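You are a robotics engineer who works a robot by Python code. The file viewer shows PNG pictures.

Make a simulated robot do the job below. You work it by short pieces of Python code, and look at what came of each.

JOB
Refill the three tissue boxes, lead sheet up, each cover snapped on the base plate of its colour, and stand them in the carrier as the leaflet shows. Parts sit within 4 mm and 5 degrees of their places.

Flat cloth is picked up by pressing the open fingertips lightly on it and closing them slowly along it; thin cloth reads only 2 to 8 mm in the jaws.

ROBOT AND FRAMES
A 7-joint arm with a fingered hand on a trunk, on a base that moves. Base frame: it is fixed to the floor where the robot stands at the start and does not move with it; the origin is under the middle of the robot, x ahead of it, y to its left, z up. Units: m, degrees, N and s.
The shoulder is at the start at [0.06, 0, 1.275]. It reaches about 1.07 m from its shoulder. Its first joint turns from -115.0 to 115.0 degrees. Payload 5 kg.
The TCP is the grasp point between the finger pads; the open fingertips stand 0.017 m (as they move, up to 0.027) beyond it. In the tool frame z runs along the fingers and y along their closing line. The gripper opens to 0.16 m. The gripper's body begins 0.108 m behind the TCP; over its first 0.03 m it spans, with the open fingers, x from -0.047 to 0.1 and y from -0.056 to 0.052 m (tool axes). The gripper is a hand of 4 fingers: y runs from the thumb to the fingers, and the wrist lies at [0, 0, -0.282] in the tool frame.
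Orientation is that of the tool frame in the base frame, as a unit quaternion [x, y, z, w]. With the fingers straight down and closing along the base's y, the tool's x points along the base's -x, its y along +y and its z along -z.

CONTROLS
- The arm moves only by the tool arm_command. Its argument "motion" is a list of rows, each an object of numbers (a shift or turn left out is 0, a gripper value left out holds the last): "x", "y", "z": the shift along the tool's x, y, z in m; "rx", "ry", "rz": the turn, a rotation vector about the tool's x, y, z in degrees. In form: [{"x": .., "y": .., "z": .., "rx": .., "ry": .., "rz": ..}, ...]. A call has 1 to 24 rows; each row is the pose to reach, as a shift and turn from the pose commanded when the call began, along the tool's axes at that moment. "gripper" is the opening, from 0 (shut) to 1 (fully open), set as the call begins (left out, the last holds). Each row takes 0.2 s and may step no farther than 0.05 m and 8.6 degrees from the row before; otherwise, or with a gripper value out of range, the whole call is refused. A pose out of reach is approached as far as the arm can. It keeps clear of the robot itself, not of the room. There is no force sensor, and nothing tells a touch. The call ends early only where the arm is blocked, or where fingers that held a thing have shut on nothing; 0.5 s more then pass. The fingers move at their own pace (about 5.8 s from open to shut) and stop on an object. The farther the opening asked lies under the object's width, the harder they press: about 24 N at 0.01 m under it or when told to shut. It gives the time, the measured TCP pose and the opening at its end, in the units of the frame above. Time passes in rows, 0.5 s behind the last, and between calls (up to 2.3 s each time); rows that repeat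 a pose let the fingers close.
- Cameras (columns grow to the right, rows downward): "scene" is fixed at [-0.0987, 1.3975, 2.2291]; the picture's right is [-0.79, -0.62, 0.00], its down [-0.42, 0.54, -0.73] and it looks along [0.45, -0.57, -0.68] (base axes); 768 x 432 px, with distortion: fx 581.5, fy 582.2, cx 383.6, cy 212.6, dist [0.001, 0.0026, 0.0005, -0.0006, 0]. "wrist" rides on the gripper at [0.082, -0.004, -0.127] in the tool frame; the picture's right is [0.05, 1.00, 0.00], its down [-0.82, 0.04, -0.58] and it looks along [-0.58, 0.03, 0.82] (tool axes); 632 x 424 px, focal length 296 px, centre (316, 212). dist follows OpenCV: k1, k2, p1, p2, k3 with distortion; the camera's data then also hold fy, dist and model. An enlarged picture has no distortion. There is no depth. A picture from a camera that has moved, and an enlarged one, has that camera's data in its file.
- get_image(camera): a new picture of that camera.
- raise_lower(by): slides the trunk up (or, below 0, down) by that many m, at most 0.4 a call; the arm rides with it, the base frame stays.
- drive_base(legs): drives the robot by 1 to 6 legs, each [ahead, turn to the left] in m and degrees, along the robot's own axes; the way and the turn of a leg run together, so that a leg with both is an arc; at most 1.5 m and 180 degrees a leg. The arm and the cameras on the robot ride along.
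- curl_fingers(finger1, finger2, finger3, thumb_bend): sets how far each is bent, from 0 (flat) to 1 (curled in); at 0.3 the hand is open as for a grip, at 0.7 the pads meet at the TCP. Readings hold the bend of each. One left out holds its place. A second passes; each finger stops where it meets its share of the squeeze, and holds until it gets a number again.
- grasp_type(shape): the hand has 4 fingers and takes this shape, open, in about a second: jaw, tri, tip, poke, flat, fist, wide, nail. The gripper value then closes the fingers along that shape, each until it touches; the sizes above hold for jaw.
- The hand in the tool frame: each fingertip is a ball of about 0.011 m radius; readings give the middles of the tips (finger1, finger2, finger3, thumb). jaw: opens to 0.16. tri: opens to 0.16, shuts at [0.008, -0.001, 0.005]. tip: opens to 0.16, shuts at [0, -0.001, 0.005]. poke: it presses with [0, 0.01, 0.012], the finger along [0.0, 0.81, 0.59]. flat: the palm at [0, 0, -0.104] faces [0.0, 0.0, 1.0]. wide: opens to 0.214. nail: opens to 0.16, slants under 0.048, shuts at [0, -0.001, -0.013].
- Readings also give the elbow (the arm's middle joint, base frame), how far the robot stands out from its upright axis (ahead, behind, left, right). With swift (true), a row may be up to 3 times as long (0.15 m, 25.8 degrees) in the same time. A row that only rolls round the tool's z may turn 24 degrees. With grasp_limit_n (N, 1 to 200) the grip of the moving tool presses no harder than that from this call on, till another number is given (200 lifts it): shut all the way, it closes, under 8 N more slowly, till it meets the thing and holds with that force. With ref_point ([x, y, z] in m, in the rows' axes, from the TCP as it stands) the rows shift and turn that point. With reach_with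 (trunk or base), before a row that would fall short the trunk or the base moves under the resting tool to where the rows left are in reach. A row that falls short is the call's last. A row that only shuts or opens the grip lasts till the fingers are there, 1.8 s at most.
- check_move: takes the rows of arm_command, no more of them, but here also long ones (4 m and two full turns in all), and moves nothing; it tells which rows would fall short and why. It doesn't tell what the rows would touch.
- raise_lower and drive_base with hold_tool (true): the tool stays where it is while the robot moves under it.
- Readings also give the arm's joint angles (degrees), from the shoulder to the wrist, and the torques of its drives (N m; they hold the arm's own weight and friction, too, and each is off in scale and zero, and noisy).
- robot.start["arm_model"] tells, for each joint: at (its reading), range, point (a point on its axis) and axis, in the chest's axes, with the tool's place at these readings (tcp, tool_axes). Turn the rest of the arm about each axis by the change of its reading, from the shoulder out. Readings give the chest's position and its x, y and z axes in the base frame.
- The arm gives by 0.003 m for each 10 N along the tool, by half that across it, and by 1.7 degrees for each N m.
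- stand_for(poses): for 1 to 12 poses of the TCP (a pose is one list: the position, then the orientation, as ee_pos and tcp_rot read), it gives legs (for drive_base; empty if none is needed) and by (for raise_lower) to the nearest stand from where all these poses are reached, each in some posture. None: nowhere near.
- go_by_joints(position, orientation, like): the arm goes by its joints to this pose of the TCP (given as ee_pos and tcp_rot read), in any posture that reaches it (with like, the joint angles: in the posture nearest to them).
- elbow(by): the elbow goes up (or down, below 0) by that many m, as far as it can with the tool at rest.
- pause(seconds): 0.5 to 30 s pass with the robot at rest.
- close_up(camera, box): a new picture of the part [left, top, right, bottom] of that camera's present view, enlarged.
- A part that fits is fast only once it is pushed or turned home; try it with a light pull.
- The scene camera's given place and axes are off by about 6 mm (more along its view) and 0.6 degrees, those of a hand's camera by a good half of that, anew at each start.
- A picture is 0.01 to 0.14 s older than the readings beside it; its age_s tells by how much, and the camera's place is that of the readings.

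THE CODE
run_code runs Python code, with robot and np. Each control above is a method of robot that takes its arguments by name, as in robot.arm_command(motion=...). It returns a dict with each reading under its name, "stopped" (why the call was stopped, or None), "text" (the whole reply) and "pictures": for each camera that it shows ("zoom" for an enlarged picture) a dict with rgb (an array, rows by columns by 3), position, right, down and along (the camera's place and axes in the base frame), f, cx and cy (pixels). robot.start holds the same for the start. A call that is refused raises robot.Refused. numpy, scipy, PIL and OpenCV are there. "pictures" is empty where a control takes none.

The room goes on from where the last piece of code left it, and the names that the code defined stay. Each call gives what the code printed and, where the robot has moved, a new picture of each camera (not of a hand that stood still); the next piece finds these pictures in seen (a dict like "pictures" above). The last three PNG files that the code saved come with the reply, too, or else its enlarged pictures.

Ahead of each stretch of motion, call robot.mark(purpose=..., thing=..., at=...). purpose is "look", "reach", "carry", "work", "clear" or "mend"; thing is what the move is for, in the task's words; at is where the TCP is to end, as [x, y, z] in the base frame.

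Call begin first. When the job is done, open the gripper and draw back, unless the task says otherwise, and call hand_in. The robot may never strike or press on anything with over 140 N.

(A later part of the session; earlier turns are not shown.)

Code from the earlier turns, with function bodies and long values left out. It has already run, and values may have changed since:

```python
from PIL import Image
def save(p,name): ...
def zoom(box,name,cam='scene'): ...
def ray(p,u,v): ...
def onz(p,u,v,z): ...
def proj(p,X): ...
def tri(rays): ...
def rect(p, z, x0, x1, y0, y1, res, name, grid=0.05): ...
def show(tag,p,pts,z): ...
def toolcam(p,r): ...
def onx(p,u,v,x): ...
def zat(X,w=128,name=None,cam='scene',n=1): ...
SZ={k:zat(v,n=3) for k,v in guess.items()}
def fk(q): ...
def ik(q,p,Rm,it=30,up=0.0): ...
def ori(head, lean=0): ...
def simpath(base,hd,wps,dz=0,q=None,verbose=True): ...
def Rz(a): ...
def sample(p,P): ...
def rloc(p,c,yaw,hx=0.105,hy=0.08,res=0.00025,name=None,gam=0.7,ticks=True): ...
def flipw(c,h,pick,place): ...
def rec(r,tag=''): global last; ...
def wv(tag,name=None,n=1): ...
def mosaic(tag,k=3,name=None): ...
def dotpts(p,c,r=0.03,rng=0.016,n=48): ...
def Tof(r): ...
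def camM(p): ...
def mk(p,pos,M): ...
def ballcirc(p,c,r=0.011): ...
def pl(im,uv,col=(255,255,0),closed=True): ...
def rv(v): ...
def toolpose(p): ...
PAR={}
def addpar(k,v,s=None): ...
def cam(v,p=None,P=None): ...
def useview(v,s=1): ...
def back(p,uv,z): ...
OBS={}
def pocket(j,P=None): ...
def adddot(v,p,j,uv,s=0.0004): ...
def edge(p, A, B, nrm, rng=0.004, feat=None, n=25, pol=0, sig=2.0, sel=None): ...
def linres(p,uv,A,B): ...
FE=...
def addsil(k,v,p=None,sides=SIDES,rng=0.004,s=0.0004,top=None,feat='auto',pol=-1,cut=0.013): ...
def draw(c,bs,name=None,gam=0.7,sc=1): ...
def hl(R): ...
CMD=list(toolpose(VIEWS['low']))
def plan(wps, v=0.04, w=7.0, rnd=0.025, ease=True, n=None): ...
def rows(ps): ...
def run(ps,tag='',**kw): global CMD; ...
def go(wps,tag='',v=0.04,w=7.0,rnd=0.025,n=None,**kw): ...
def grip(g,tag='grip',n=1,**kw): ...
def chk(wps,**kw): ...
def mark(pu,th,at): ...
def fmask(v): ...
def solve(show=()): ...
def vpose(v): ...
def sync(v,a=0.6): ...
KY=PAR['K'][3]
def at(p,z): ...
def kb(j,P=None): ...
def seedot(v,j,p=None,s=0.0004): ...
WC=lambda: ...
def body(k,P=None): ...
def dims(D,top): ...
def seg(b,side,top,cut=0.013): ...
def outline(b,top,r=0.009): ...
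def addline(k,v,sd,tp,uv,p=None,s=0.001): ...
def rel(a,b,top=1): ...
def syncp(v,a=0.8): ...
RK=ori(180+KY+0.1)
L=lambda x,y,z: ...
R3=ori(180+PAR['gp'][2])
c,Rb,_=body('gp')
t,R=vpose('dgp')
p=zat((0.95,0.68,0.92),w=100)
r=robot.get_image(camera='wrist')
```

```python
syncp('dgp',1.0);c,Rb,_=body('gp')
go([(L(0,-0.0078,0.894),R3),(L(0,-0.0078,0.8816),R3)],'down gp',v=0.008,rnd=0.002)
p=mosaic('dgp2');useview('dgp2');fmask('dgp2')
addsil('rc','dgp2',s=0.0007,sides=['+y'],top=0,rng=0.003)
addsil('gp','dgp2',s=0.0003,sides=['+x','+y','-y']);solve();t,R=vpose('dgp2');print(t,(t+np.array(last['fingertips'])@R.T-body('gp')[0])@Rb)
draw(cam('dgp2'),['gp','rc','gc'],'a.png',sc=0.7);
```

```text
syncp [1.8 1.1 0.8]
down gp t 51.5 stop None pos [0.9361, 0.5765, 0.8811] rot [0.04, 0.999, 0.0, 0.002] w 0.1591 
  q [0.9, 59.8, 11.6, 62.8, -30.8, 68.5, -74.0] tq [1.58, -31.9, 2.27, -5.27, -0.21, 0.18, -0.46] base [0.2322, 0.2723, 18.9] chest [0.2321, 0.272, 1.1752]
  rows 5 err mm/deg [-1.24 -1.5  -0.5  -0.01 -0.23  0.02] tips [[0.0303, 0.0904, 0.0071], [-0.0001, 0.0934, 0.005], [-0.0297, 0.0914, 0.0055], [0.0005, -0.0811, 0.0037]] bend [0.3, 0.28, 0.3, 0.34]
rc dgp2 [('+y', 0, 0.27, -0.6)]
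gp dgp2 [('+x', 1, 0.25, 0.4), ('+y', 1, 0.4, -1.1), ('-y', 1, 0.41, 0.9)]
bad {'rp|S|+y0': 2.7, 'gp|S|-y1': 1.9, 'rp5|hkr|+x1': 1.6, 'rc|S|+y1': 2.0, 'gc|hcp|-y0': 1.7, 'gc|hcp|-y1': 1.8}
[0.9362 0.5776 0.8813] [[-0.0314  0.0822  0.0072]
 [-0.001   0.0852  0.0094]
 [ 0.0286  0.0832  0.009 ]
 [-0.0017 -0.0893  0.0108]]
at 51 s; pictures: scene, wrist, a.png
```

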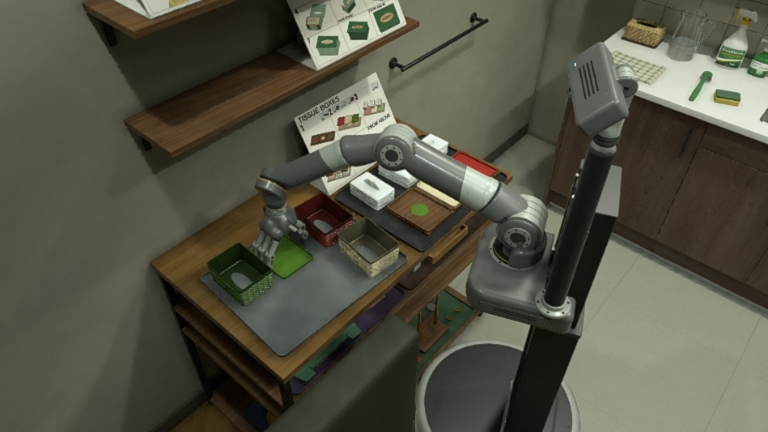

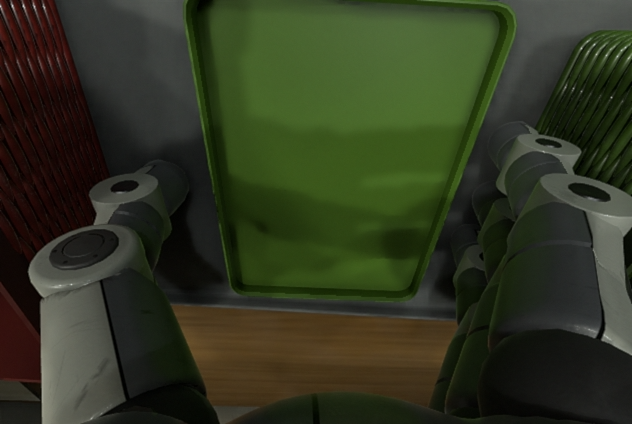

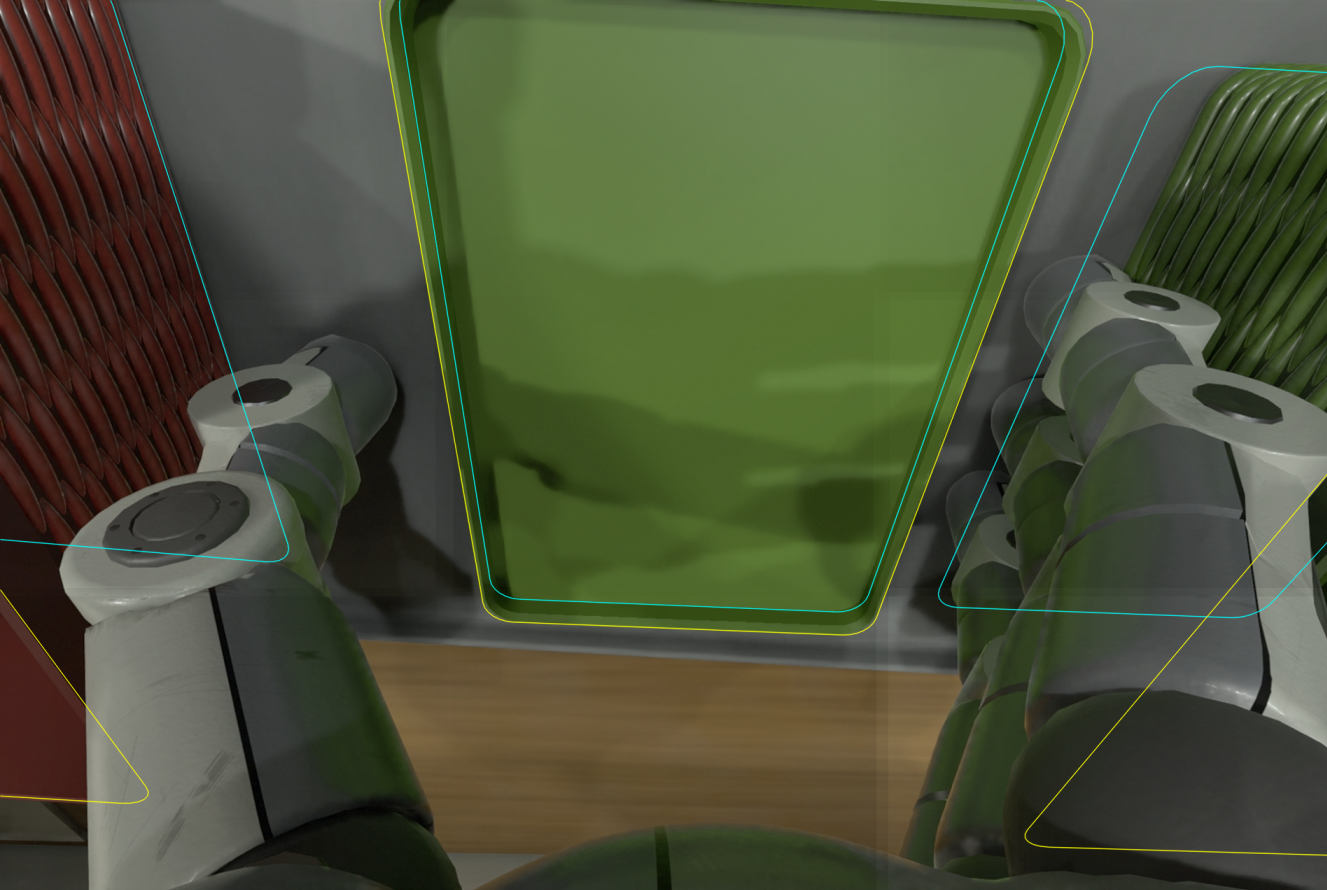

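```python
r=grip(0.11/0.16,grasp_limit_n=12);print(r['shape'])
zoom([80,60,632,320],'a.png','wrist');
```

```text
grip t 52.9 stop None pos [0.935, 0.5782, 0.8817] rot [0.04, 0.999, 0.001, 0.002] w 0.1251 
  q [1.0, 59.7, 11.8, 62.9, -30.6, 68.4, -74.2] tq [2.25, -29.83, 1.36, -4.08, -0.49, 0.28, -0.42] base [0.2322, 0.2723, 18.9] chest [0.232, 0.272, 1.1752]
  rows 1 err mm/deg [-2.34  0.2   0.1   0.11 -0.23  0.02] tips [[0.0297, 0.0721, 0.0072], [0.0007, 0.072, 0.0068], [-0.03, 0.0711, 0.0072], [0.0001, -0.0749, 0.0053]] bend [0.39, 0.39, 0.4, 0.38]
jaw
at 53 s; pictures: scene, wrist, a.png
```

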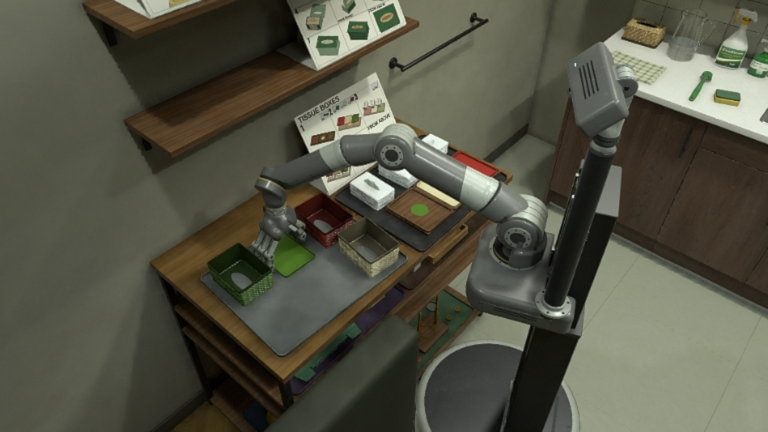

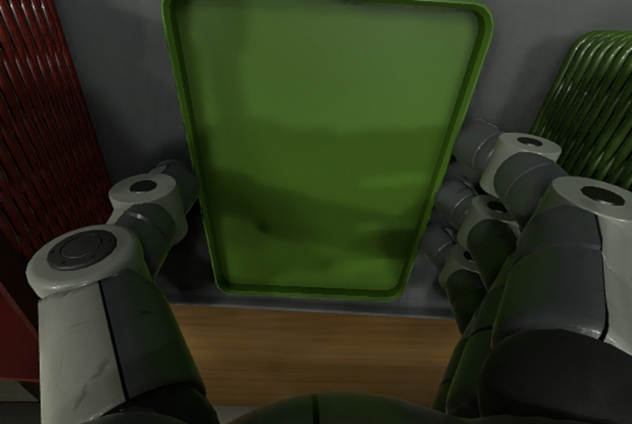

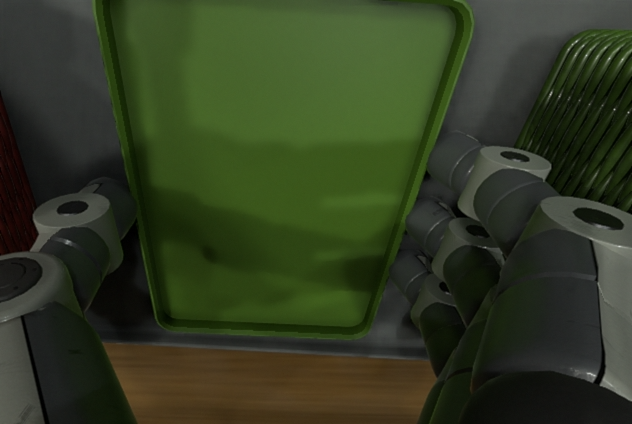

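```python
kg=pocket(1);tg=kg+[-0.003,0.0003,0];RK=ori(180+KY+0.1)
mark('carry','green base plate',at(kg,0.904))
CMD[0]=CMD[0]+[-0.001,0,0]
ps=plan([(at(CMD[0],1.0),R3),(at(tg+[0.02,0.04,0],0.99),RK),(at(tg,0.96),RK),(at(tg,0.914),RK)],v=0.042,rnd=0.02)
ps=[(CMD[0]+[0,0,0.004],R3),(CMD[0]+[0,0,0.011],R3)]+ps
run(ps,'carry gp')
p=mosaic('hkg');useview('hkg');fmask('hkg');SZ['hkg']=zat(at(kg,0.88),n=2)
t,R=vpose('hkg');addpar('gp3',[t[0]+0.002,t[1],KY,t[2]-0.0153],[0.01,0.01,3,0.01])
for i in range(2):
    addsil('gp3','hkg',s=0.0003,sides=['+x','+y','-y'],rng=0.003);addsil('gp3','S',SZ['hkg'],s=0.0005,sides=['-x'],top=1,feat=FE['l'],rng=0.003)
    if i==0: addsil('s1','hkg',s=0.001,sides=['+y','-y'])
    solve(['gp3'])
print(pocket(1),vpose('hkg')[0])
draw(cam('hkg'),['gp3','s1','cp6'],'a.png',sc=0.6);draw(cam('S',SZ['hkg']),['gp3',kb(1)],'b.png',sc=1.5);
```

```text
carry gp t 57.4 stop None pos [0.7059, 0.1462, 0.9132] rot [0.025, 1.0, 0.001, -0.001] w 0.1241 
  q [44.5, 25.3, 7.3, 123.0, -15.4, 37.3, -110.8] tq [1.58, -18.39, 0.2, -2.41, -0.29, 0.14, -0.41] base [0.2322, 0.2723, 18.9] chest [0.2322, 0.2718, 1.1752]
  rows 20 err mm/deg [ 0.53 -0.06 -0.8   0.12  0.11  0.17] tips [[0.0297, 0.0721, 0.0072], [0.0005, 0.0713, 0.0071], [-0.03, 0.0711, 0.0072], [0.0001, -0.0749, 0.0053]] bend [0.39, 0.4, 0.4, 0.39]
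gp3 hkg [('+x', 1, 0.24, -0.7), ('+y', 1, 0.37, -0.7), ('-y', 1, 0.28, 0.9)]
gp3 S [('-x', 1, 0.28, 0.8)]
s1 hkg [('+y', 1, 1.02, 0.1), ('-y', 0, 0.72, -0.2)]
gp3 [ 0.7074  0.1449 -3.2701  0.8988] +- [0.0009 0.0008 0.1367 0.0012]
bad {'rp|S|+y0': 2.7, 'gp|S|-y1': 1.9, 'rp5|hkr|+x1': 1.6, 'rc|S|+y1': 2.0, 'gc|hcp|-y0': 1.7, 'gc|hcp|-y1': 1.8}
gp3 hkg [('+x', 1, 0.24, 0.0), ('+y', 1, 0.37, 0.0), ('-y', 1, 0.28, 0.0)]
gp3 S [('-x', 1, 0.28, 0.0)]
gp3 [ 0.7074  0.1449 -3.26    0.8988] +- [0.0009 0.0008 0.1366 0.0012]
bad {'rp|S|+y0': 2.7, 'gp|S|-y1': 1.9, 'rp5|hkr|+x1': 1.6, 'rc|S|+y1': 2.0, 'gc|hcp|-y0': 1.7, 'gc|hcp|-y1': 1.8}
[0.7084 0.146  0.8794] [0.7063 0.1456 0.9139]
at 57 s; pictures: scene, wrist, a.png, b.png
```

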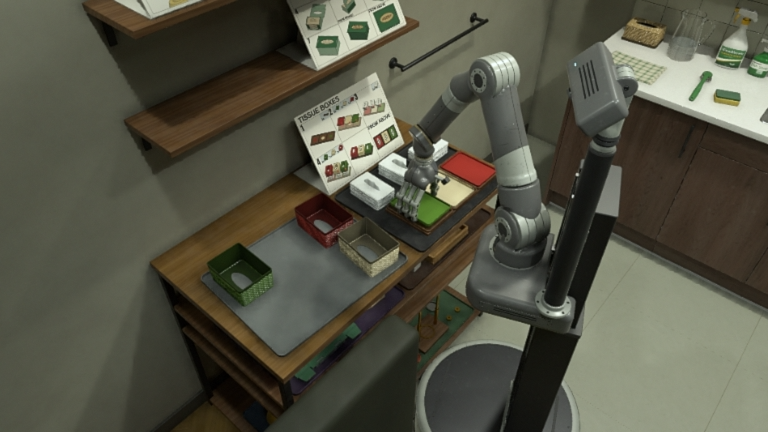

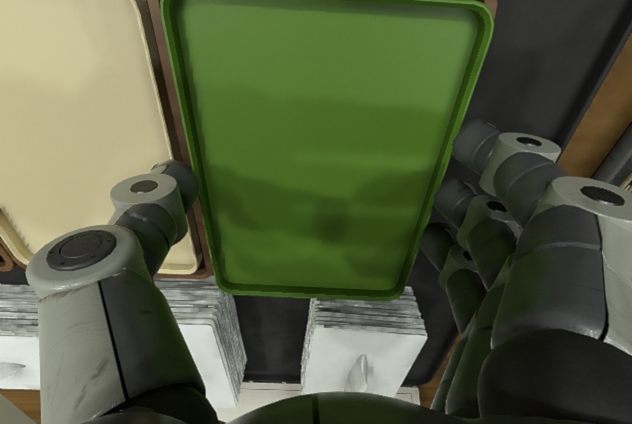

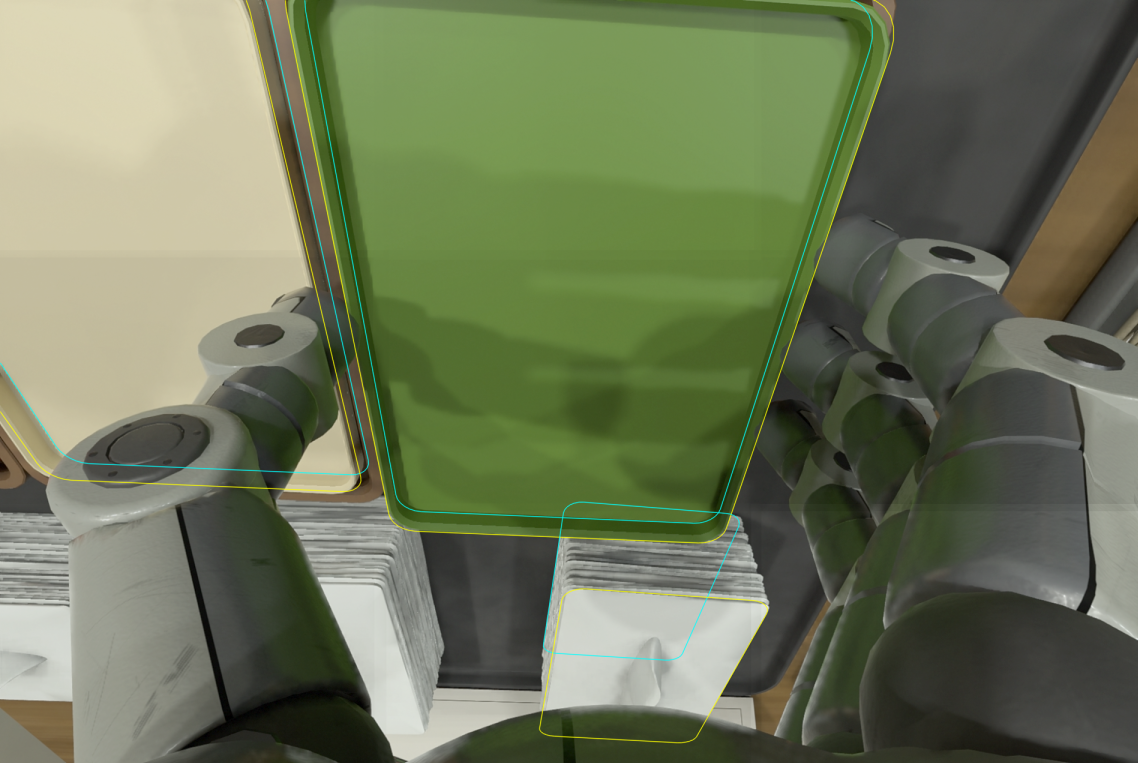

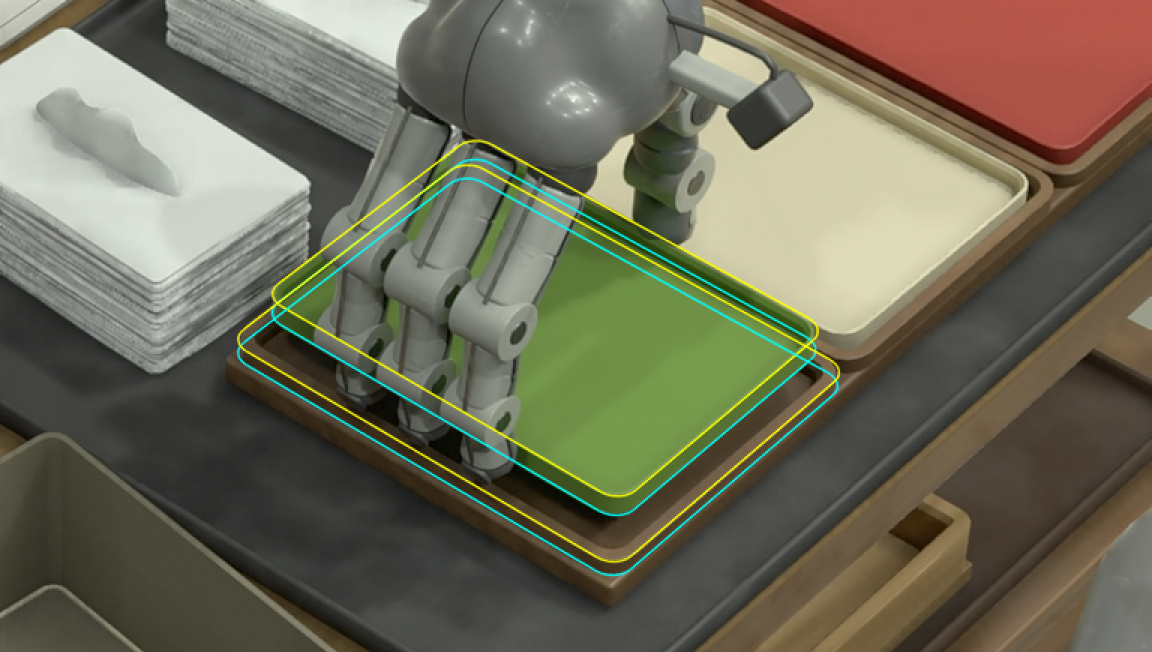

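```python
d=pocket(1)[:2]-PAR['gp3'][:2];syncp('hkg',1.0)
go([(CMD[0]+[d[0],d[1],-0.004],RK),(CMD[0]+[d[0],d[1],-0.0095],RK)],'set gp',v=0.008,rnd=0.002)
mark('clear','green base plate',CMD[0]+[0,0,0.03])
grip(0.131/0.16,'open')
s1=PAR['s1'];RS=ori(180+s1[2])
mark('reach','tissue stack',at(s1,0.897))
go([(at(CMD[0],0.96),RK),(at(s1-[0.01,0,0],0.958),RS)],'hover s1',v=0.04,rnd=0.02)
p=mosaic('hs1');useview('hs1');fmask('hs1');addsil('s1','hs1',s=0.0007)
kg=pocket(1);addpar('gp6',[kg[0],kg[1],KY,0.8792],[0.01,0.01,3,0.01])
for k,j in(('rp6',-1),('cp6',0),('gp6',1)):
    SZ[k]=zat(pocket(j),n=3);OBS[k+'z']=lambda P,k=k:np.array([(P[k][3]-P['K'][2]+0.0002)/0.0003])
    addsil(k,'S',SZ[k],s=0.0005,sides=['-x','+y'],top=1,feat=FE['l'],rng=0.003);addsil(k,'S',SZ[k],s=0.0005,sides=['+x','-y'],top=1,rng=0.003,feat=FE['l'] if k[0]=='c' else 'auto')
solve(['s1','rp6','cp6','gp6','K']);print([PAR[k][:2]-pocket(j)[:2] for k,j in(('rp6',-1),('cp6',0),('gp6',1))])
draw(cam('hs1'),['s1'],'a.png',sc=0.6)
Image.fromarray(np.hstack([draw(cam('S',SZ[k]),[k])[:,130:640] for k in ('rp6','cp6','gp6')])).save('b.png')
```

```text
syncp [ 0.9 -0.6 -0.1]
set gp t 58.2 stop None pos [0.7055, 0.1464, 0.9053] rot [0.026, 1.0, -0.001, 0.0] w 0.124 
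  q [44.0, 26.3, 7.0, 122.9, -15.5, 36.0, -109.7] tq [1.48, -17.69, 0.61, -2.72, -0.16, 0.12, -0.48] base [0.2322, 0.2723, 18.9] chest [0.2319, 0.2718, 1.1753]
  rows 3 err mm/deg [-1.84 -0.32  0.92 -0.11  0.    0.06] tips [[0.0297, 0.0721, 0.0072], [0.0005, 0.0713, 0.0071], [-0.03, 0.0711, 0.0072], [0.0001, -0.0749, 0.0053]] bend [0.39, 0.4, 0.4, 0.39]
open t 59.5 stop None pos [0.7066, 0.1479, 0.9045] rot [0.026, 1.0, 0.0, 0.0] w 0.1304 
  q [44.0, 26.4, 7.1, 123.0, -15.4, 35.9, -109.8] tq [0.59, -18.72, -0.4, -2.02, -0.33, 0.17, -0.35] base [0.2322, 0.2723, 18.9] chest [0.2321, 0.2719, 1.1752]
  rows 1 err mm/deg [-0.74  1.18  0.12  0.    0.    0.06] tips [[0.0305, 0.0749, 0.0064], [-0.0004, 0.074, 0.0059], [-0.0297, 0.0743, 0.0065], [-0.0008, -0.0792, 0.0051]] bend [0.38, 0.38, 0.38, 0.37]
hover s1 t 61.4 stop None pos [0.8833, 0.1786, 0.958] rot [0.053, 0.999, -0.001, -0.001] w 0.1311 
  q [34.6, 38.9, 7.4, 89.5, -22.4, 61.0, -106.8] tq [0.96, -27.12, 0.77, -4.9, -0.18, 0.13, -0.38] base [0.2322, 0.2723, 18.9] chest [0.2322, 0.2717, 1.1752]
  rows 8 err mm/deg [ 0.01  0.2   0.   -0.11  0.12  0.1 ] tips [[0.0299, 0.076, 0.0072], [0.0, 0.0763, 0.0064], [-0.0298, 0.0762, 0.0071], [0.0001, -0.0784, 0.0047]] bend [0.37, 0.37, 0.37, 0.37]
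s1 hs1 [('+x', 1, 0.93, -0.1), ('-x', 0, 0.97, 0.2), ('+y', 1, 0.82, -0.1), ('-y', 1, 0.9, -0.4)]
rp6 S [('-x', 1, 0.1, 1.1), ('+y', 1, 0.32, -1.4)]
rp6 S [('+x', 1, 0.15, 1.1), ('-y', 1, 0.05, 2.5)]
cp6 S [('-x', 1, 0.37, -0.3), ('+y', 1, 0.39, -1.5)]
cp6 S [('+x', 1, 0.66, 0.7), ('-y', 1, 0.37, 2.4)]
gp6 S [('-x', 1, 0.34, -0.3), ('+y', 1, 0.33, 0.0)]
gp6 S [('+x', 1, 0.15, 1.6), ('-y', 1, 0.17, 1.7)]
s1 [ 0.8933  0.1786 -6.187 ] +- [0.0008 0.0007 0.2158]
rp6 [ 0.6928 -0.1476 -3.1366  0.8792] +- [0.0008 0.0009 0.228  0.001 ]
cp6 [ 0.7008 -0.0018 -3.2418  0.8791] +- [0.0008 0.0008 0.2194 0.001 ]
gp6 [ 0.7095  0.1449 -3.3954  0.8792] +- [0.0008 0.0008 0.2126 0.001 ]
K [ 0.7003  0.0003  0.8793 -3.1755  0.1461  0.0301] +- [0.0007 0.0007 0.001  0.0468 0.0001 0.    ]
bad {'rp|S|+y0': 3.0, 'gp|S|-y1': 2.1, 'rp5|hkr|+x1': 1.7, 'rc|S|+y1': 1.9, 'gc|hcp|-y0': 1.6, 'gc|hcp|-y1': 1.9}
[array([ 0.0006, -0.002 ]), array([ 0.0005, -0.0021]), array([ 0.0011, -0.0012])]
at 61 s; pictures: scene, wrist, a.png, b.png
```

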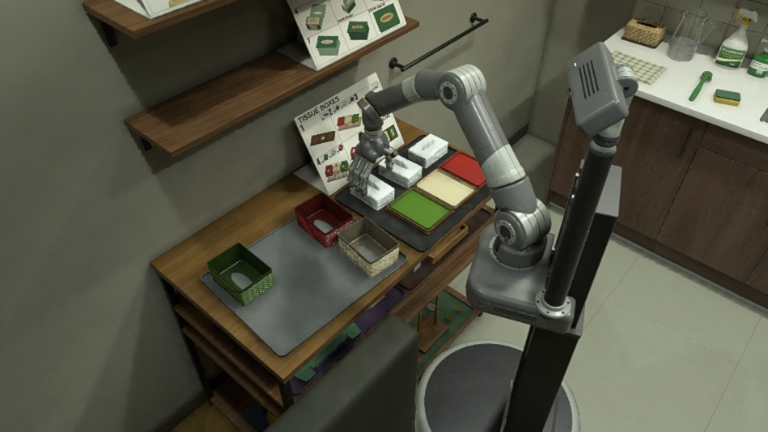

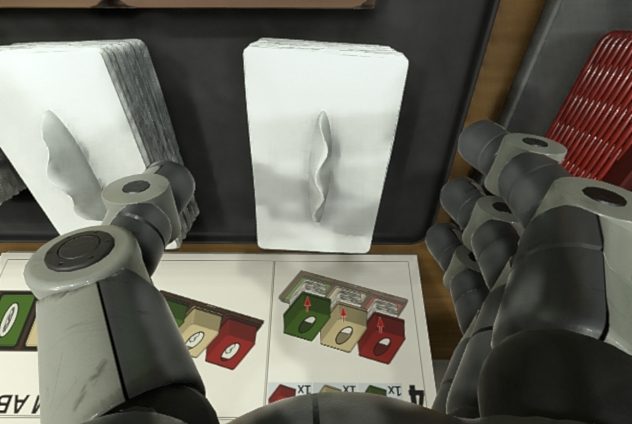

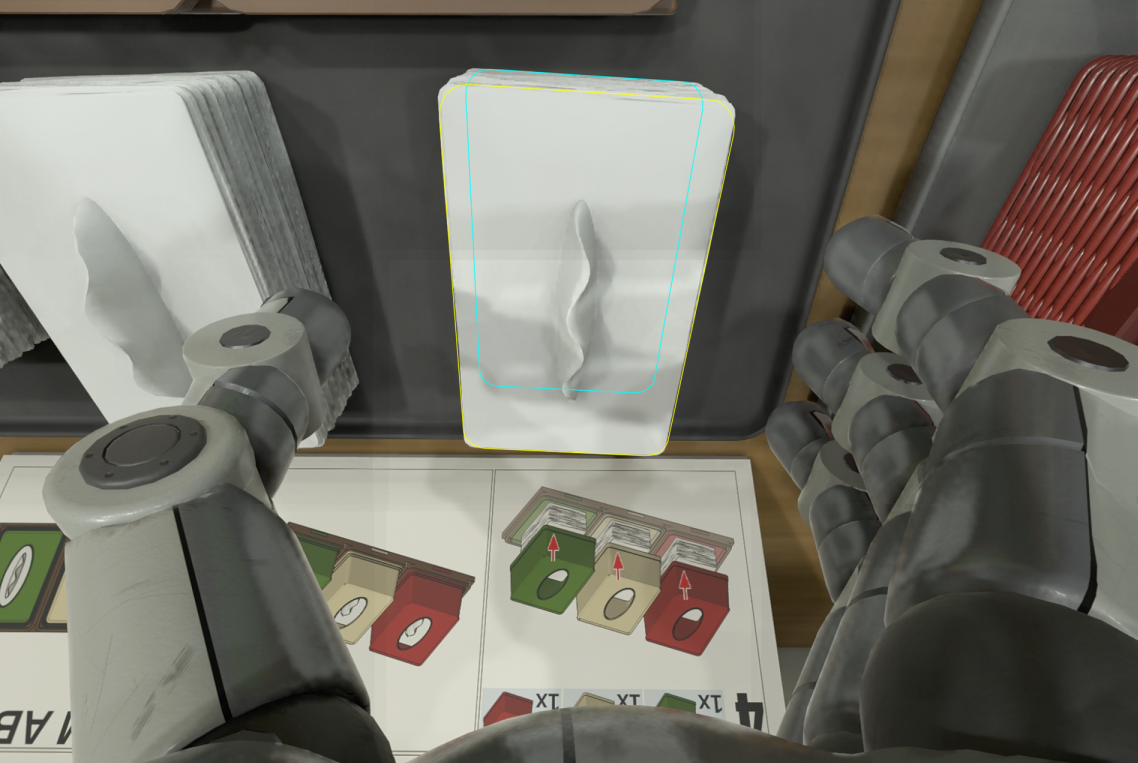

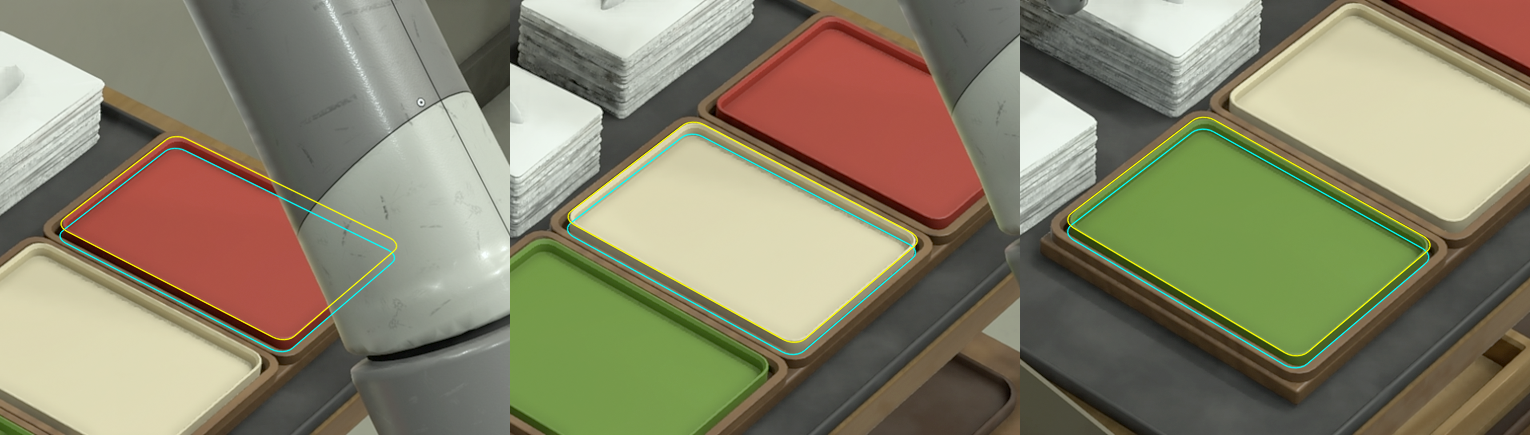

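```python
s1=PAR['s1'];RS=ori(180+s1[2]);syncp('hs1')
go([(at(s1,0.93),RS),(at(s1,0.898),RS)],'down s1',v=0.018,rnd=0.008,gripper=0.102/0.16)
r=grip(0.07/0.16,grasp_limit_n=14)
assert 0.08<r['gripper_width']<0.093
tg=(PAR['gp6'][:2]+pocket(1)[:2])/2;RK=ori(180+KY-0.1)
mark('carry','tissue stack',at(tg,0.913))
go([(at(CMD[0],0.95),RS),(at(tg,0.95),RK),(at(tg,0.928),RK)],'carry s1',v=0.03,rnd=0.012)
p=mosaic('cs1');useview('cs1');fmask('cs1');t,R=vpose('cs1');addpar('s1b',[t[0],t[1],KY,t[2]-0.031],[0.01,0.01,3,0.005]);SZ['cs1']=zat(at(tg,0.9),n=2)
addsil('s1b','cs1',s=0.0007,sides=['+x','+y','-y']);addsil('s1b','S',SZ['cs1'],s=0.001,sides=['-x'])
solve(['s1b']);print(tg,vpose('cs1')[0])
draw(cam('cs1'),['s1b','gp6'],'a.png',sc=0.6);draw(cam('S',SZ['cs1']),['s1b'],'b.png');
```

```text
syncp [ 1.1  0.2 -0.3]
down s1 t 62.9 stop None pos [0.8903, 0.1792, 0.8981] rot [0.053, 0.999, -0.001, -0.001] w 0.1015 
  q [34.3, 44.9, 7.1, 88.9, -21.5, 54.6, -104.1] tq [1.46, -27.05, 0.8, -4.01, -0.06, 0.06, -0.48] base [0.2322, 0.2723, 18.9] chest [0.232, 0.2718, 1.1752]
  rows 5 err mm/deg [-3.04  0.57  0.1  -0.11  0.12  0.11] tips [[0.03, 0.0608, 0.0063], [-0.0003, 0.0596, 0.0058], [-0.0289, 0.0606, 0.0061], [0.0006, -0.0631, 0.0038]] bend [0.45, 0.45, 0.45, 0.45]
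grip t 64.1 stop None pos [0.8905, 0.1793, 0.8982] rot [0.052, 0.999, -0.001, -0.001] w 0.0831 
  q [34.3, 44.8, 7.1, 88.9, -21.4, 54.5, -104.1] tq [0.87, -27.5, -0.05, -4.28, -0.37, 0.22, -0.49] base [0.2322, 0.2723, 18.9] chest [0.2322, 0.2718, 1.1752]
  rows 1 err mm/deg [-2.84  0.67  0.2  -0.11  0.12  0.23] tips [[0.0295, 0.05, 0.0053], [-0.0003, 0.0499, 0.0053], [-0.0302, 0.0502, 0.0059], [0.0002, -0.0567, 0.0037]] bend [0.5, 0.5, 0.5, 0.48]
carry s1 t 66.7 stop None pos [0.7073, 0.1451, 0.9284] rot [0.029, 1.0, 0.001, -0.002] w 0.083 
  q [45.2, 23.7, 8.4, 122.4, -16.2, 40.0, -110.8] tq [1.32, -17.44, 0.18, -2.93, -0.29, 0.22, -0.41] base [0.2322, 0.2724, 18.9] chest [0.2322, 0.2719, 1.1752]
  rows 11 err mm/deg [-1.63 -0.42  0.4   0.12  0.23 -0.09] tips [[0.0295, 0.05, 0.0053], [-0.0003, 0.0499, 0.0053], [-0.0299, 0.0486, 0.006], [-0.0005, -0.0565, 0.0044]] bend [0.5, 0.51, 0.51, 0.48]
s1b cs1 [('+x', 1, 0.87, 0.7), ('+y', 1, 0.75, -3.5), ('-y', 1, 1.13, 1.5)]
s1b S [('-x', 0, 0.59, -1.5)]
s1b [ 0.7108  0.1432 -3.3704  0.8958] +- [0.0013 0.0009 0.3548 0.0015]
bad {'rp|S|+y0': 3.0, 'gp|S|-y1': 2.1, 'rp5|hkr|+x1': 1.7, 'rc|S|+y1': 1.9, 'gc|hcp|-y0': 1.6, 'gc|hcp|-y1': 1.9}
[0.7089 0.1455] [0.708  0.1457 0.9287]
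at 67 s; pictures: scene, wrist, a.png, b.png
```

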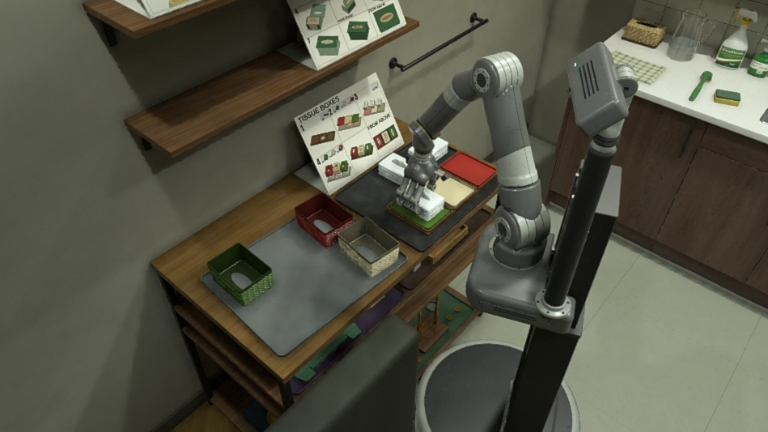

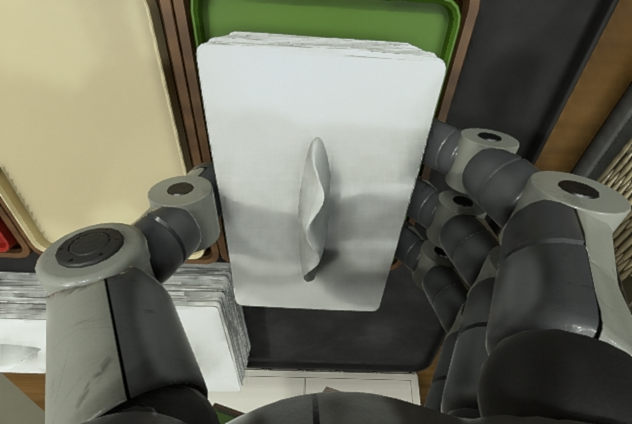

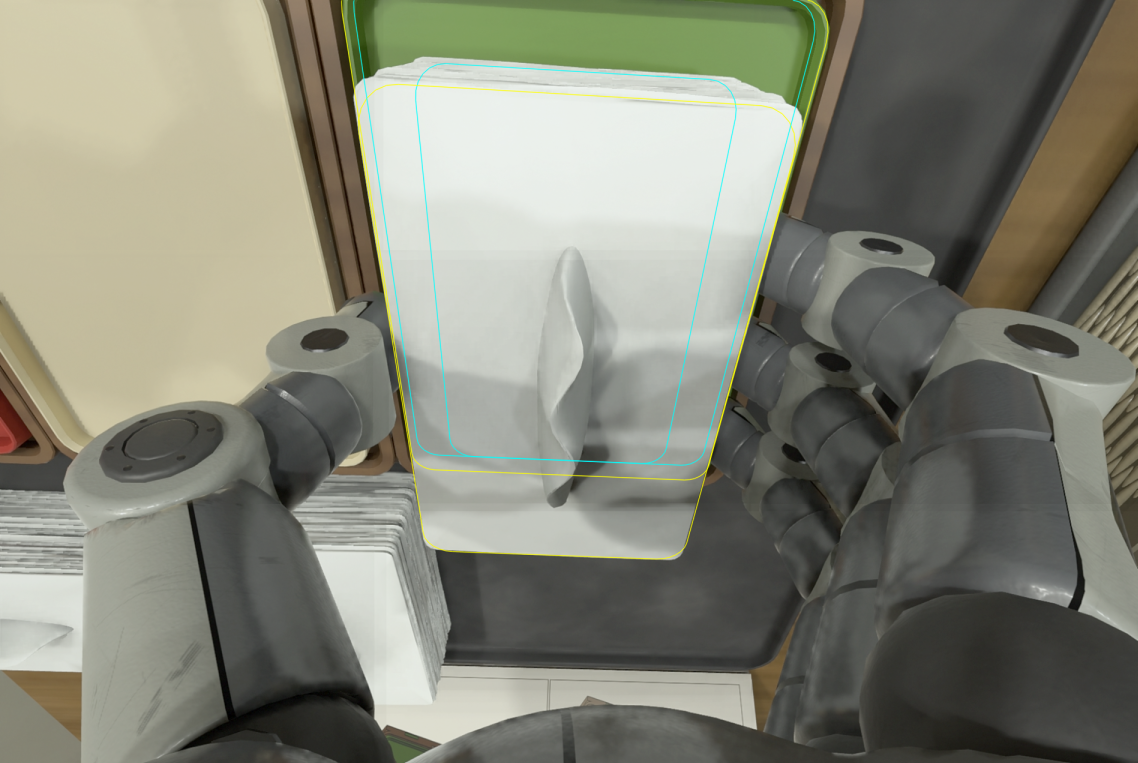

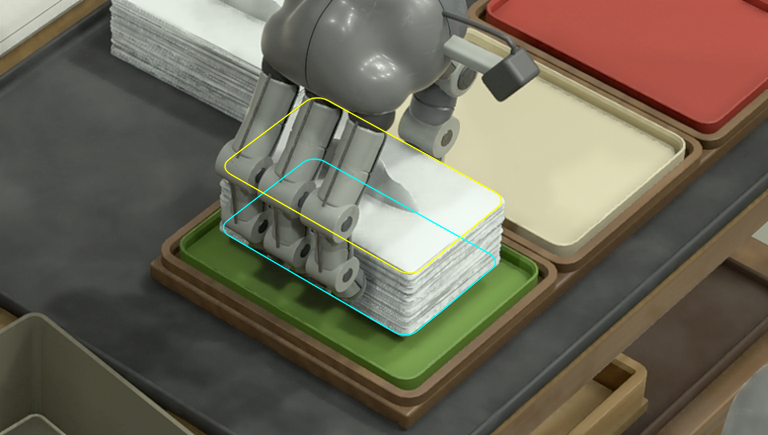

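```python
addsil('s1b','cs1',s=0.0007);addsil('cp6','cs1',s=0.0004,sides=['+y'],top=1,feat=FE['l'],rng=0.003);addsil('cp6','hkg',s=0.0004,sides=['+y'],top=1,feat=FE['l'],rng=0.003)
solve(['s1b','cp6']);d=tg-PAR['s1b'][:2];dz=0.8815-PAR['s1b'][3]-0.001;print(d,dz);assert np.abs(d).max()<0.005 and -0.018<dz<-0.012
go([(CMD[0]+[d[0],d[1],-0.006],RK),(CMD[0]+[d[0],d[1],dz],RK)],'set s1',v=0.008,rnd=0.002)
mark('clear','tissue stack',at(CMD[0],0.98))
grip(0.102/0.16,'open')
p=mosaic('ps1');useview('ps1');fmask('ps1')
s2=PAR['s2'];RS=ori(180+s2[2])
mark('reach','tissue stack',at(s2,0.898))
go([(at(CMD[0],0.99),RK),(at(s2-[0.01,0,0],0.98),RS),(at(s2-[0.003,0,0],0.95),RS)],'hover s2',v=0.04,rnd=0.015)
p=mosaic('hs2');useview('hs2');fmask('hs2');addsil('s2','hs2',s=0.0007)
def placed(k,v,tg):
    addpar(k,[tg[0],tg[1],KY,0.882],[0.01,0.01,3,0.001]);SZ[k]=zat(at(tg,0.9),n=2)
    addsil(k,v,s=0.0007);addsil(k,'S',SZ[k],s=0.001)
placed('s1c','ps1',tg)
solve(['s2','s1c']);print(tg)
draw(cam('ps1'),['s1c','gp6'],'a.png',sc=0.5);draw(cam('S',SZ['s1c']),['s1c'],'b.png');
```

```text
s1b cs1 [('+x', 1, 0.88, 0.2), ('-x', 0, 1.14, 1.1), ('+y', 1, 0.67, -0.3), ('-y', 1, 1.12, -0.1)]
cp6 cs1 [('+y', 1, 0.66, -0.3)]
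cp6 hkg [('+y', 1, 0.72, 1.0)]
s1b [ 0.7102  0.1435 -3.4276  0.8963] +- [0.001  0.0008 0.3384 0.0013]
cp6 [ 0.7008 -0.0017 -3.3651  0.8792] +- [0.0008 0.0008 0.1431 0.001 ]
bad {'rp|S|+y0': 3.0, 'gp|S|-y1': 2.1, 'rp5|hkr|+x1': 1.7, 'rc|S|+y1': 1.9, 'gc|hcp|-y0': 1.6, 'gc|hcp|-y1': 1.9}
[-0.0012  0.002 ] -0.015842565106393036
set s1 t 68.1 stop None pos [0.7063, 0.1466, 0.9148] rot [0.029, 1.0, -0.001, 0.001] w 0.0827 
  q [44.6, 25.3, 7.9, 122.9, -16.3, 37.3, -109.2] tq [1.4, -15.93, 0.61, -1.76, -0.22, 0.01, -0.5] base [0.2322, 0.2723, 18.9] chest [0.2318, 0.272, 1.1753]
  rows 4 err mm/deg [-1.4  -0.93  2.64 -0.12 -0.11 -0.09] tips [[0.0295, 0.05, 0.0053], [-0.0004, 0.0485, 0.0056], [-0.0299, 0.0486, 0.006], [-0.0005, -0.0565, 0.0044]] bend [0.51, 0.51, 0.51, 0.48]
open t 69.4 stop None pos [0.7064, 0.1472, 0.9129] rot [0.028, 1.0, 0.0, 0.0] w 0.0982 
  q [44.7, 25.5, 8.0, 122.9, -16.2, 37.1, -109.4] tq [1.74, -18.38, 1.2, -2.39, -0.2, 0.24, -0.42] base [0.2322, 0.2723, 18.9] chest [0.2322, 0.2718, 1.1752]
  rows 1 err mm/deg [-1.3  -0.33  0.74  0.    0.    0.03] tips [[0.0302, 0.0611, 0.006], [-0.0004, 0.0613, 0.0054], [-0.0299, 0.0612, 0.0055], [-0.0001, -0.064, 0.0043]] bend [0.45, 0.45, 0.45, 0.45]
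hover s2 t 71.9 stop None pos [0.8808, 0.0239, 0.9493] rot [0.006, 1.0, 0.0, 0.0] w 0.0982 
  q [47.8, 45.2, 7.2, 79.2, -24.0, 65.6, -127.4] tq [1.6, -28.48, 1.0, -5.22, -0.07, 0.19, -0.36] base [0.2322, 0.2723, 18.9] chest [0.2321, 0.2717, 1.1752]
  rows 10 err mm/deg [-1.02 -0.01 -0.7   0.    0.    0.3 ] tips [[0.0302, 0.0611, 0.006], [-0.0004, 0.0613, 0.0054], [-0.0299, 0.0612, 0.0055], [-0.0001, -0.064, 0.0043]] bend [0.45, 0.45, 0.45, 0.45]
s2 hs2 [('+x', 1, 0.91, 0.6), ('-x', 0, 0.95, -0.1), ('+y', 1, 0.9, 0.0), ('-y', 1, 0.84, -0.4)]
s1c ps1 [('+x', 1, 0.79, 2.2), ('-x', 0, 0.91, 0.2), ('+y', 1, 0.83, 0.0), ('-y', 1, 1.23, 0.5)]
s1c S [('+x', 1, 0.6, 0.4), ('-x', 0, 0.39, -0.7), ('+y', 0, 0.26, -0.9), ('-y', 1, 0.39, 1.1)]
s2 [ 0.885   0.0239 -0.9784] +- [0.0008 0.0007 0.2428]
s1c [ 0.7089  0.1453 -3.5539  0.8825] +- [0.0008 0.0008 0.3009 0.0008]
bad {'rp|S|+y0': 3.0, 'gp|S|-y1': 2.1, 'rp5|hkr|+x1': 1.7, 'rc|S|+y1': 1.9, 'gc|hcp|-y0': 1.6, 'gc|hcp|-y1': 1.9}
[0.7089 0.1455]
at 72 s; pictures: scene, wrist, a.png, b.png
```

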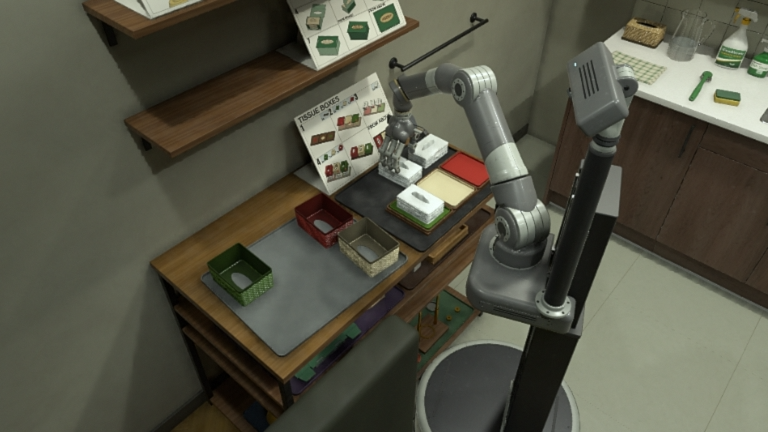

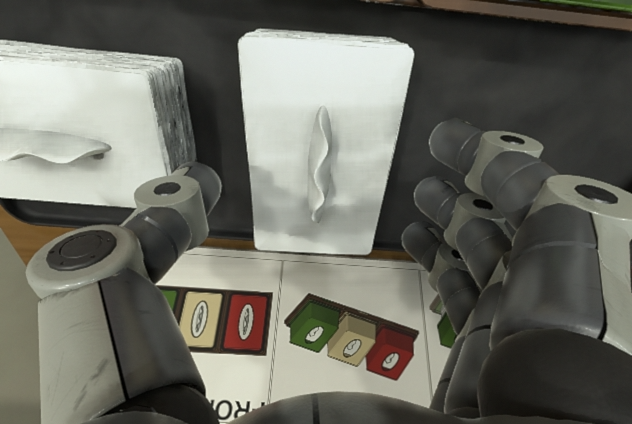

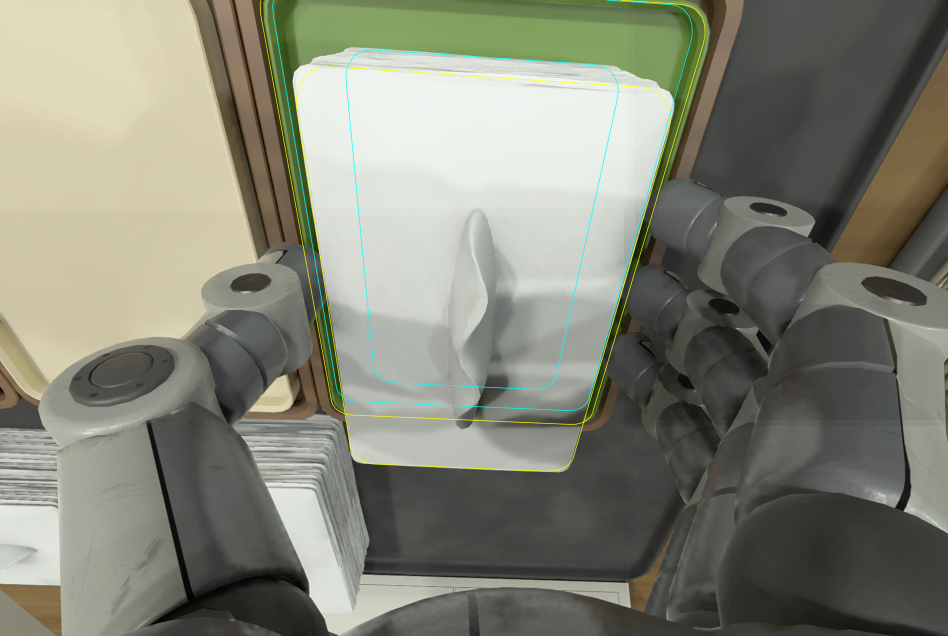

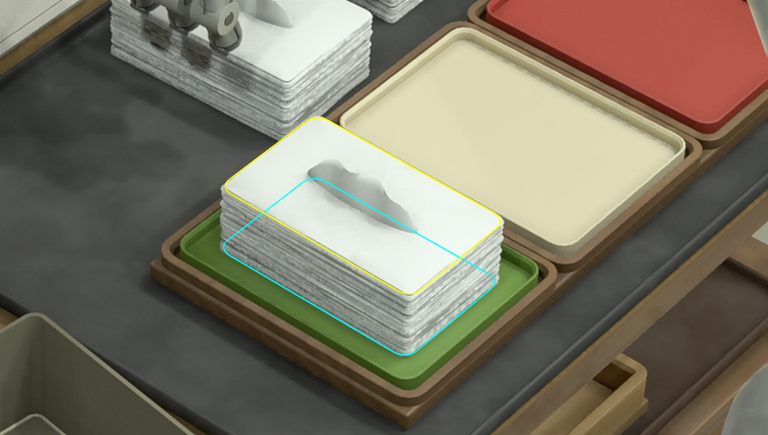

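```python
for k in ['rp|S|+y0','gp|S|-y1','rp5|hkr|+x1','rc|S|+y1','gc|hcp|-y0','gc|hcp|-y1']: OBS.pop(k)
s2=PAR['s2'];RS=ori(180+s2[2]-0.2);syncp('hs2')
go([(at(s2+[0.001,0.001,0],0.93),RS),(at(s2+[0.001,0.001,0],0.898),RS)],'down s2',v=0.018,rnd=0.008)
r=grip(0.07/0.16,grasp_limit_n=14)
assert 0.08<r['gripper_width']<0.093
tg=(PAR['cp6'][:2]+pocket(0)[:2])/2;RK=ori(180+KY)
mark('carry','tissue stack',at(tg,0.913))
go([(at(CMD[0],0.95),RS),(at(tg+[0,0.002],0.95),RK),(at(tg+[0,0.002],0.928),RK)],'carry s2',v=0.03,rnd=0.012)
def heldstack(k,v):
    p=mosaic(v);useview(v);fmask(v);t,R=vpose(v);addpar(k,[t[0],t[1]-0.002,KY,t[2]-0.032],[0.01,0.01,3,0.005]);SZ[v]=zat(at(tg,0.9),n=2)
    addsil(k,v,s=0.0007);addsil(k,'S',SZ[v],s=0.001,sides=['-x'])
heldstack('s2b','cs2');addsil('rp6','cs2',s=0.0004,sides=['+y'],top=1,feat=FE['l'],rng=0.003);addsil('s3','cs2',s=0.001,sides=['+x'])
solve(['s2b','rp6']);print(tg,vpose('cs2')[0])
draw(cam('cs2'),['s2b','cp6'],'a.png',sc=0.5);draw(cam('S',SZ['cs2']),['s2b'],'b.png');
```

```text
syncp [-0.8 -0.4  0. ]
down s2 t 73.2 stop None pos [0.886, 0.0245, 0.8985] rot [0.006, 1.0, 0.0, 0.0] w 0.0982 
  q [47.4, 49.9, 7.2, 78.9, -23.2, 60.4, -125.1] tq [1.86, -29.84, 1.11, -4.45, -0.12, 0.14, -0.44] base [0.2322, 0.2723, 18.9] chest [0.2324, 0.2716, 1.1752]
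  rows 5 err mm/deg [ 0.01 -0.45  0.5   0.    0.    0.49] tips [[0.0302, 0.0611, 0.006], [-0.0004, 0.0613, 0.0054], [-0.0299, 0.0612, 0.0055], [-0.0001, -0.064, 0.0043]] bend [0.45, 0.45, 0.45, 0.45]
grip t 74.5 stop None pos [0.8858, 0.0246, 0.8986] rot [0.006, 1.0, 0.0, 0.001] w 0.0828 
  q [47.4, 49.8, 7.2, 79.0, -23.2, 60.2, -125.0] tq [1.78, -28.8, 1.68, -5.45, -0.13, 0.22, -0.48] base [0.2322, 0.2723, 18.9] chest [0.2323, 0.2717, 1.1752]
  rows 1 err mm/deg [-0.19 -0.35  0.6  -0.   -0.11  0.49] tips [[0.0299, 0.0521, 0.0055], [0.0004, 0.0512, 0.0059], [-0.0299, 0.0505, 0.0062], [-0.0001, -0.0556, 0.0034]] bend [0.5, 0.5, 0.5, 0.5]
carry s2 t 77.2 stop None pos [0.7017, 0.0022, 0.9284] rot [0.028, 1.0, -0.002, -0.003] w 0.0827 
  q [59.5, 29.8, 7.0, 111.5, -17.8, 45.6, -128.7] tq [0.53, -21.03, 0.65, -3.78, -0.25, 0.12, -0.41] base [0.2322, 0.2723, 18.9] chest [0.2322, 0.2718, 1.1752]
  rows 11 err mm/deg [ 1.07  0.9   0.4  -0.22  0.35 -0.07] tips [[0.0299, 0.0521, 0.0055], [0.0004, 0.0512, 0.0059], [-0.0299, 0.0505, 0.0062], [-0.0001, -0.0556, 0.0034]] bend [0.49, 0.5, 0.5, 0.49]
s2b cs2 [('+x', 1, 0.86, -2.2), ('-x', 0, 0.24, 1.1), ('+y', 1, 0.67, 0.2), ('-y', 1, 0.71, 1.2)]
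s2b S [('-x', 0, 0.19, 1.8)]
rp6 cs2 [('+y', 1, 0.45, 0.2)]
s3 cs2 [('+x', 0, 0.39, 0.3)]
s2b [ 0.7    -0.0006 -3.4272  0.8972] +- [0.001  0.0008 0.3389 0.0011]
rp6 [ 0.693  -0.1478 -3.1326  0.8788] +- [0.0008 0.0008 0.1722 0.0008]
bad {}
[ 0.7006 -0.0007] [0.7017 0.0019 0.9291]
at 77 s; pictures: scene, wrist, a.png, b.png
```

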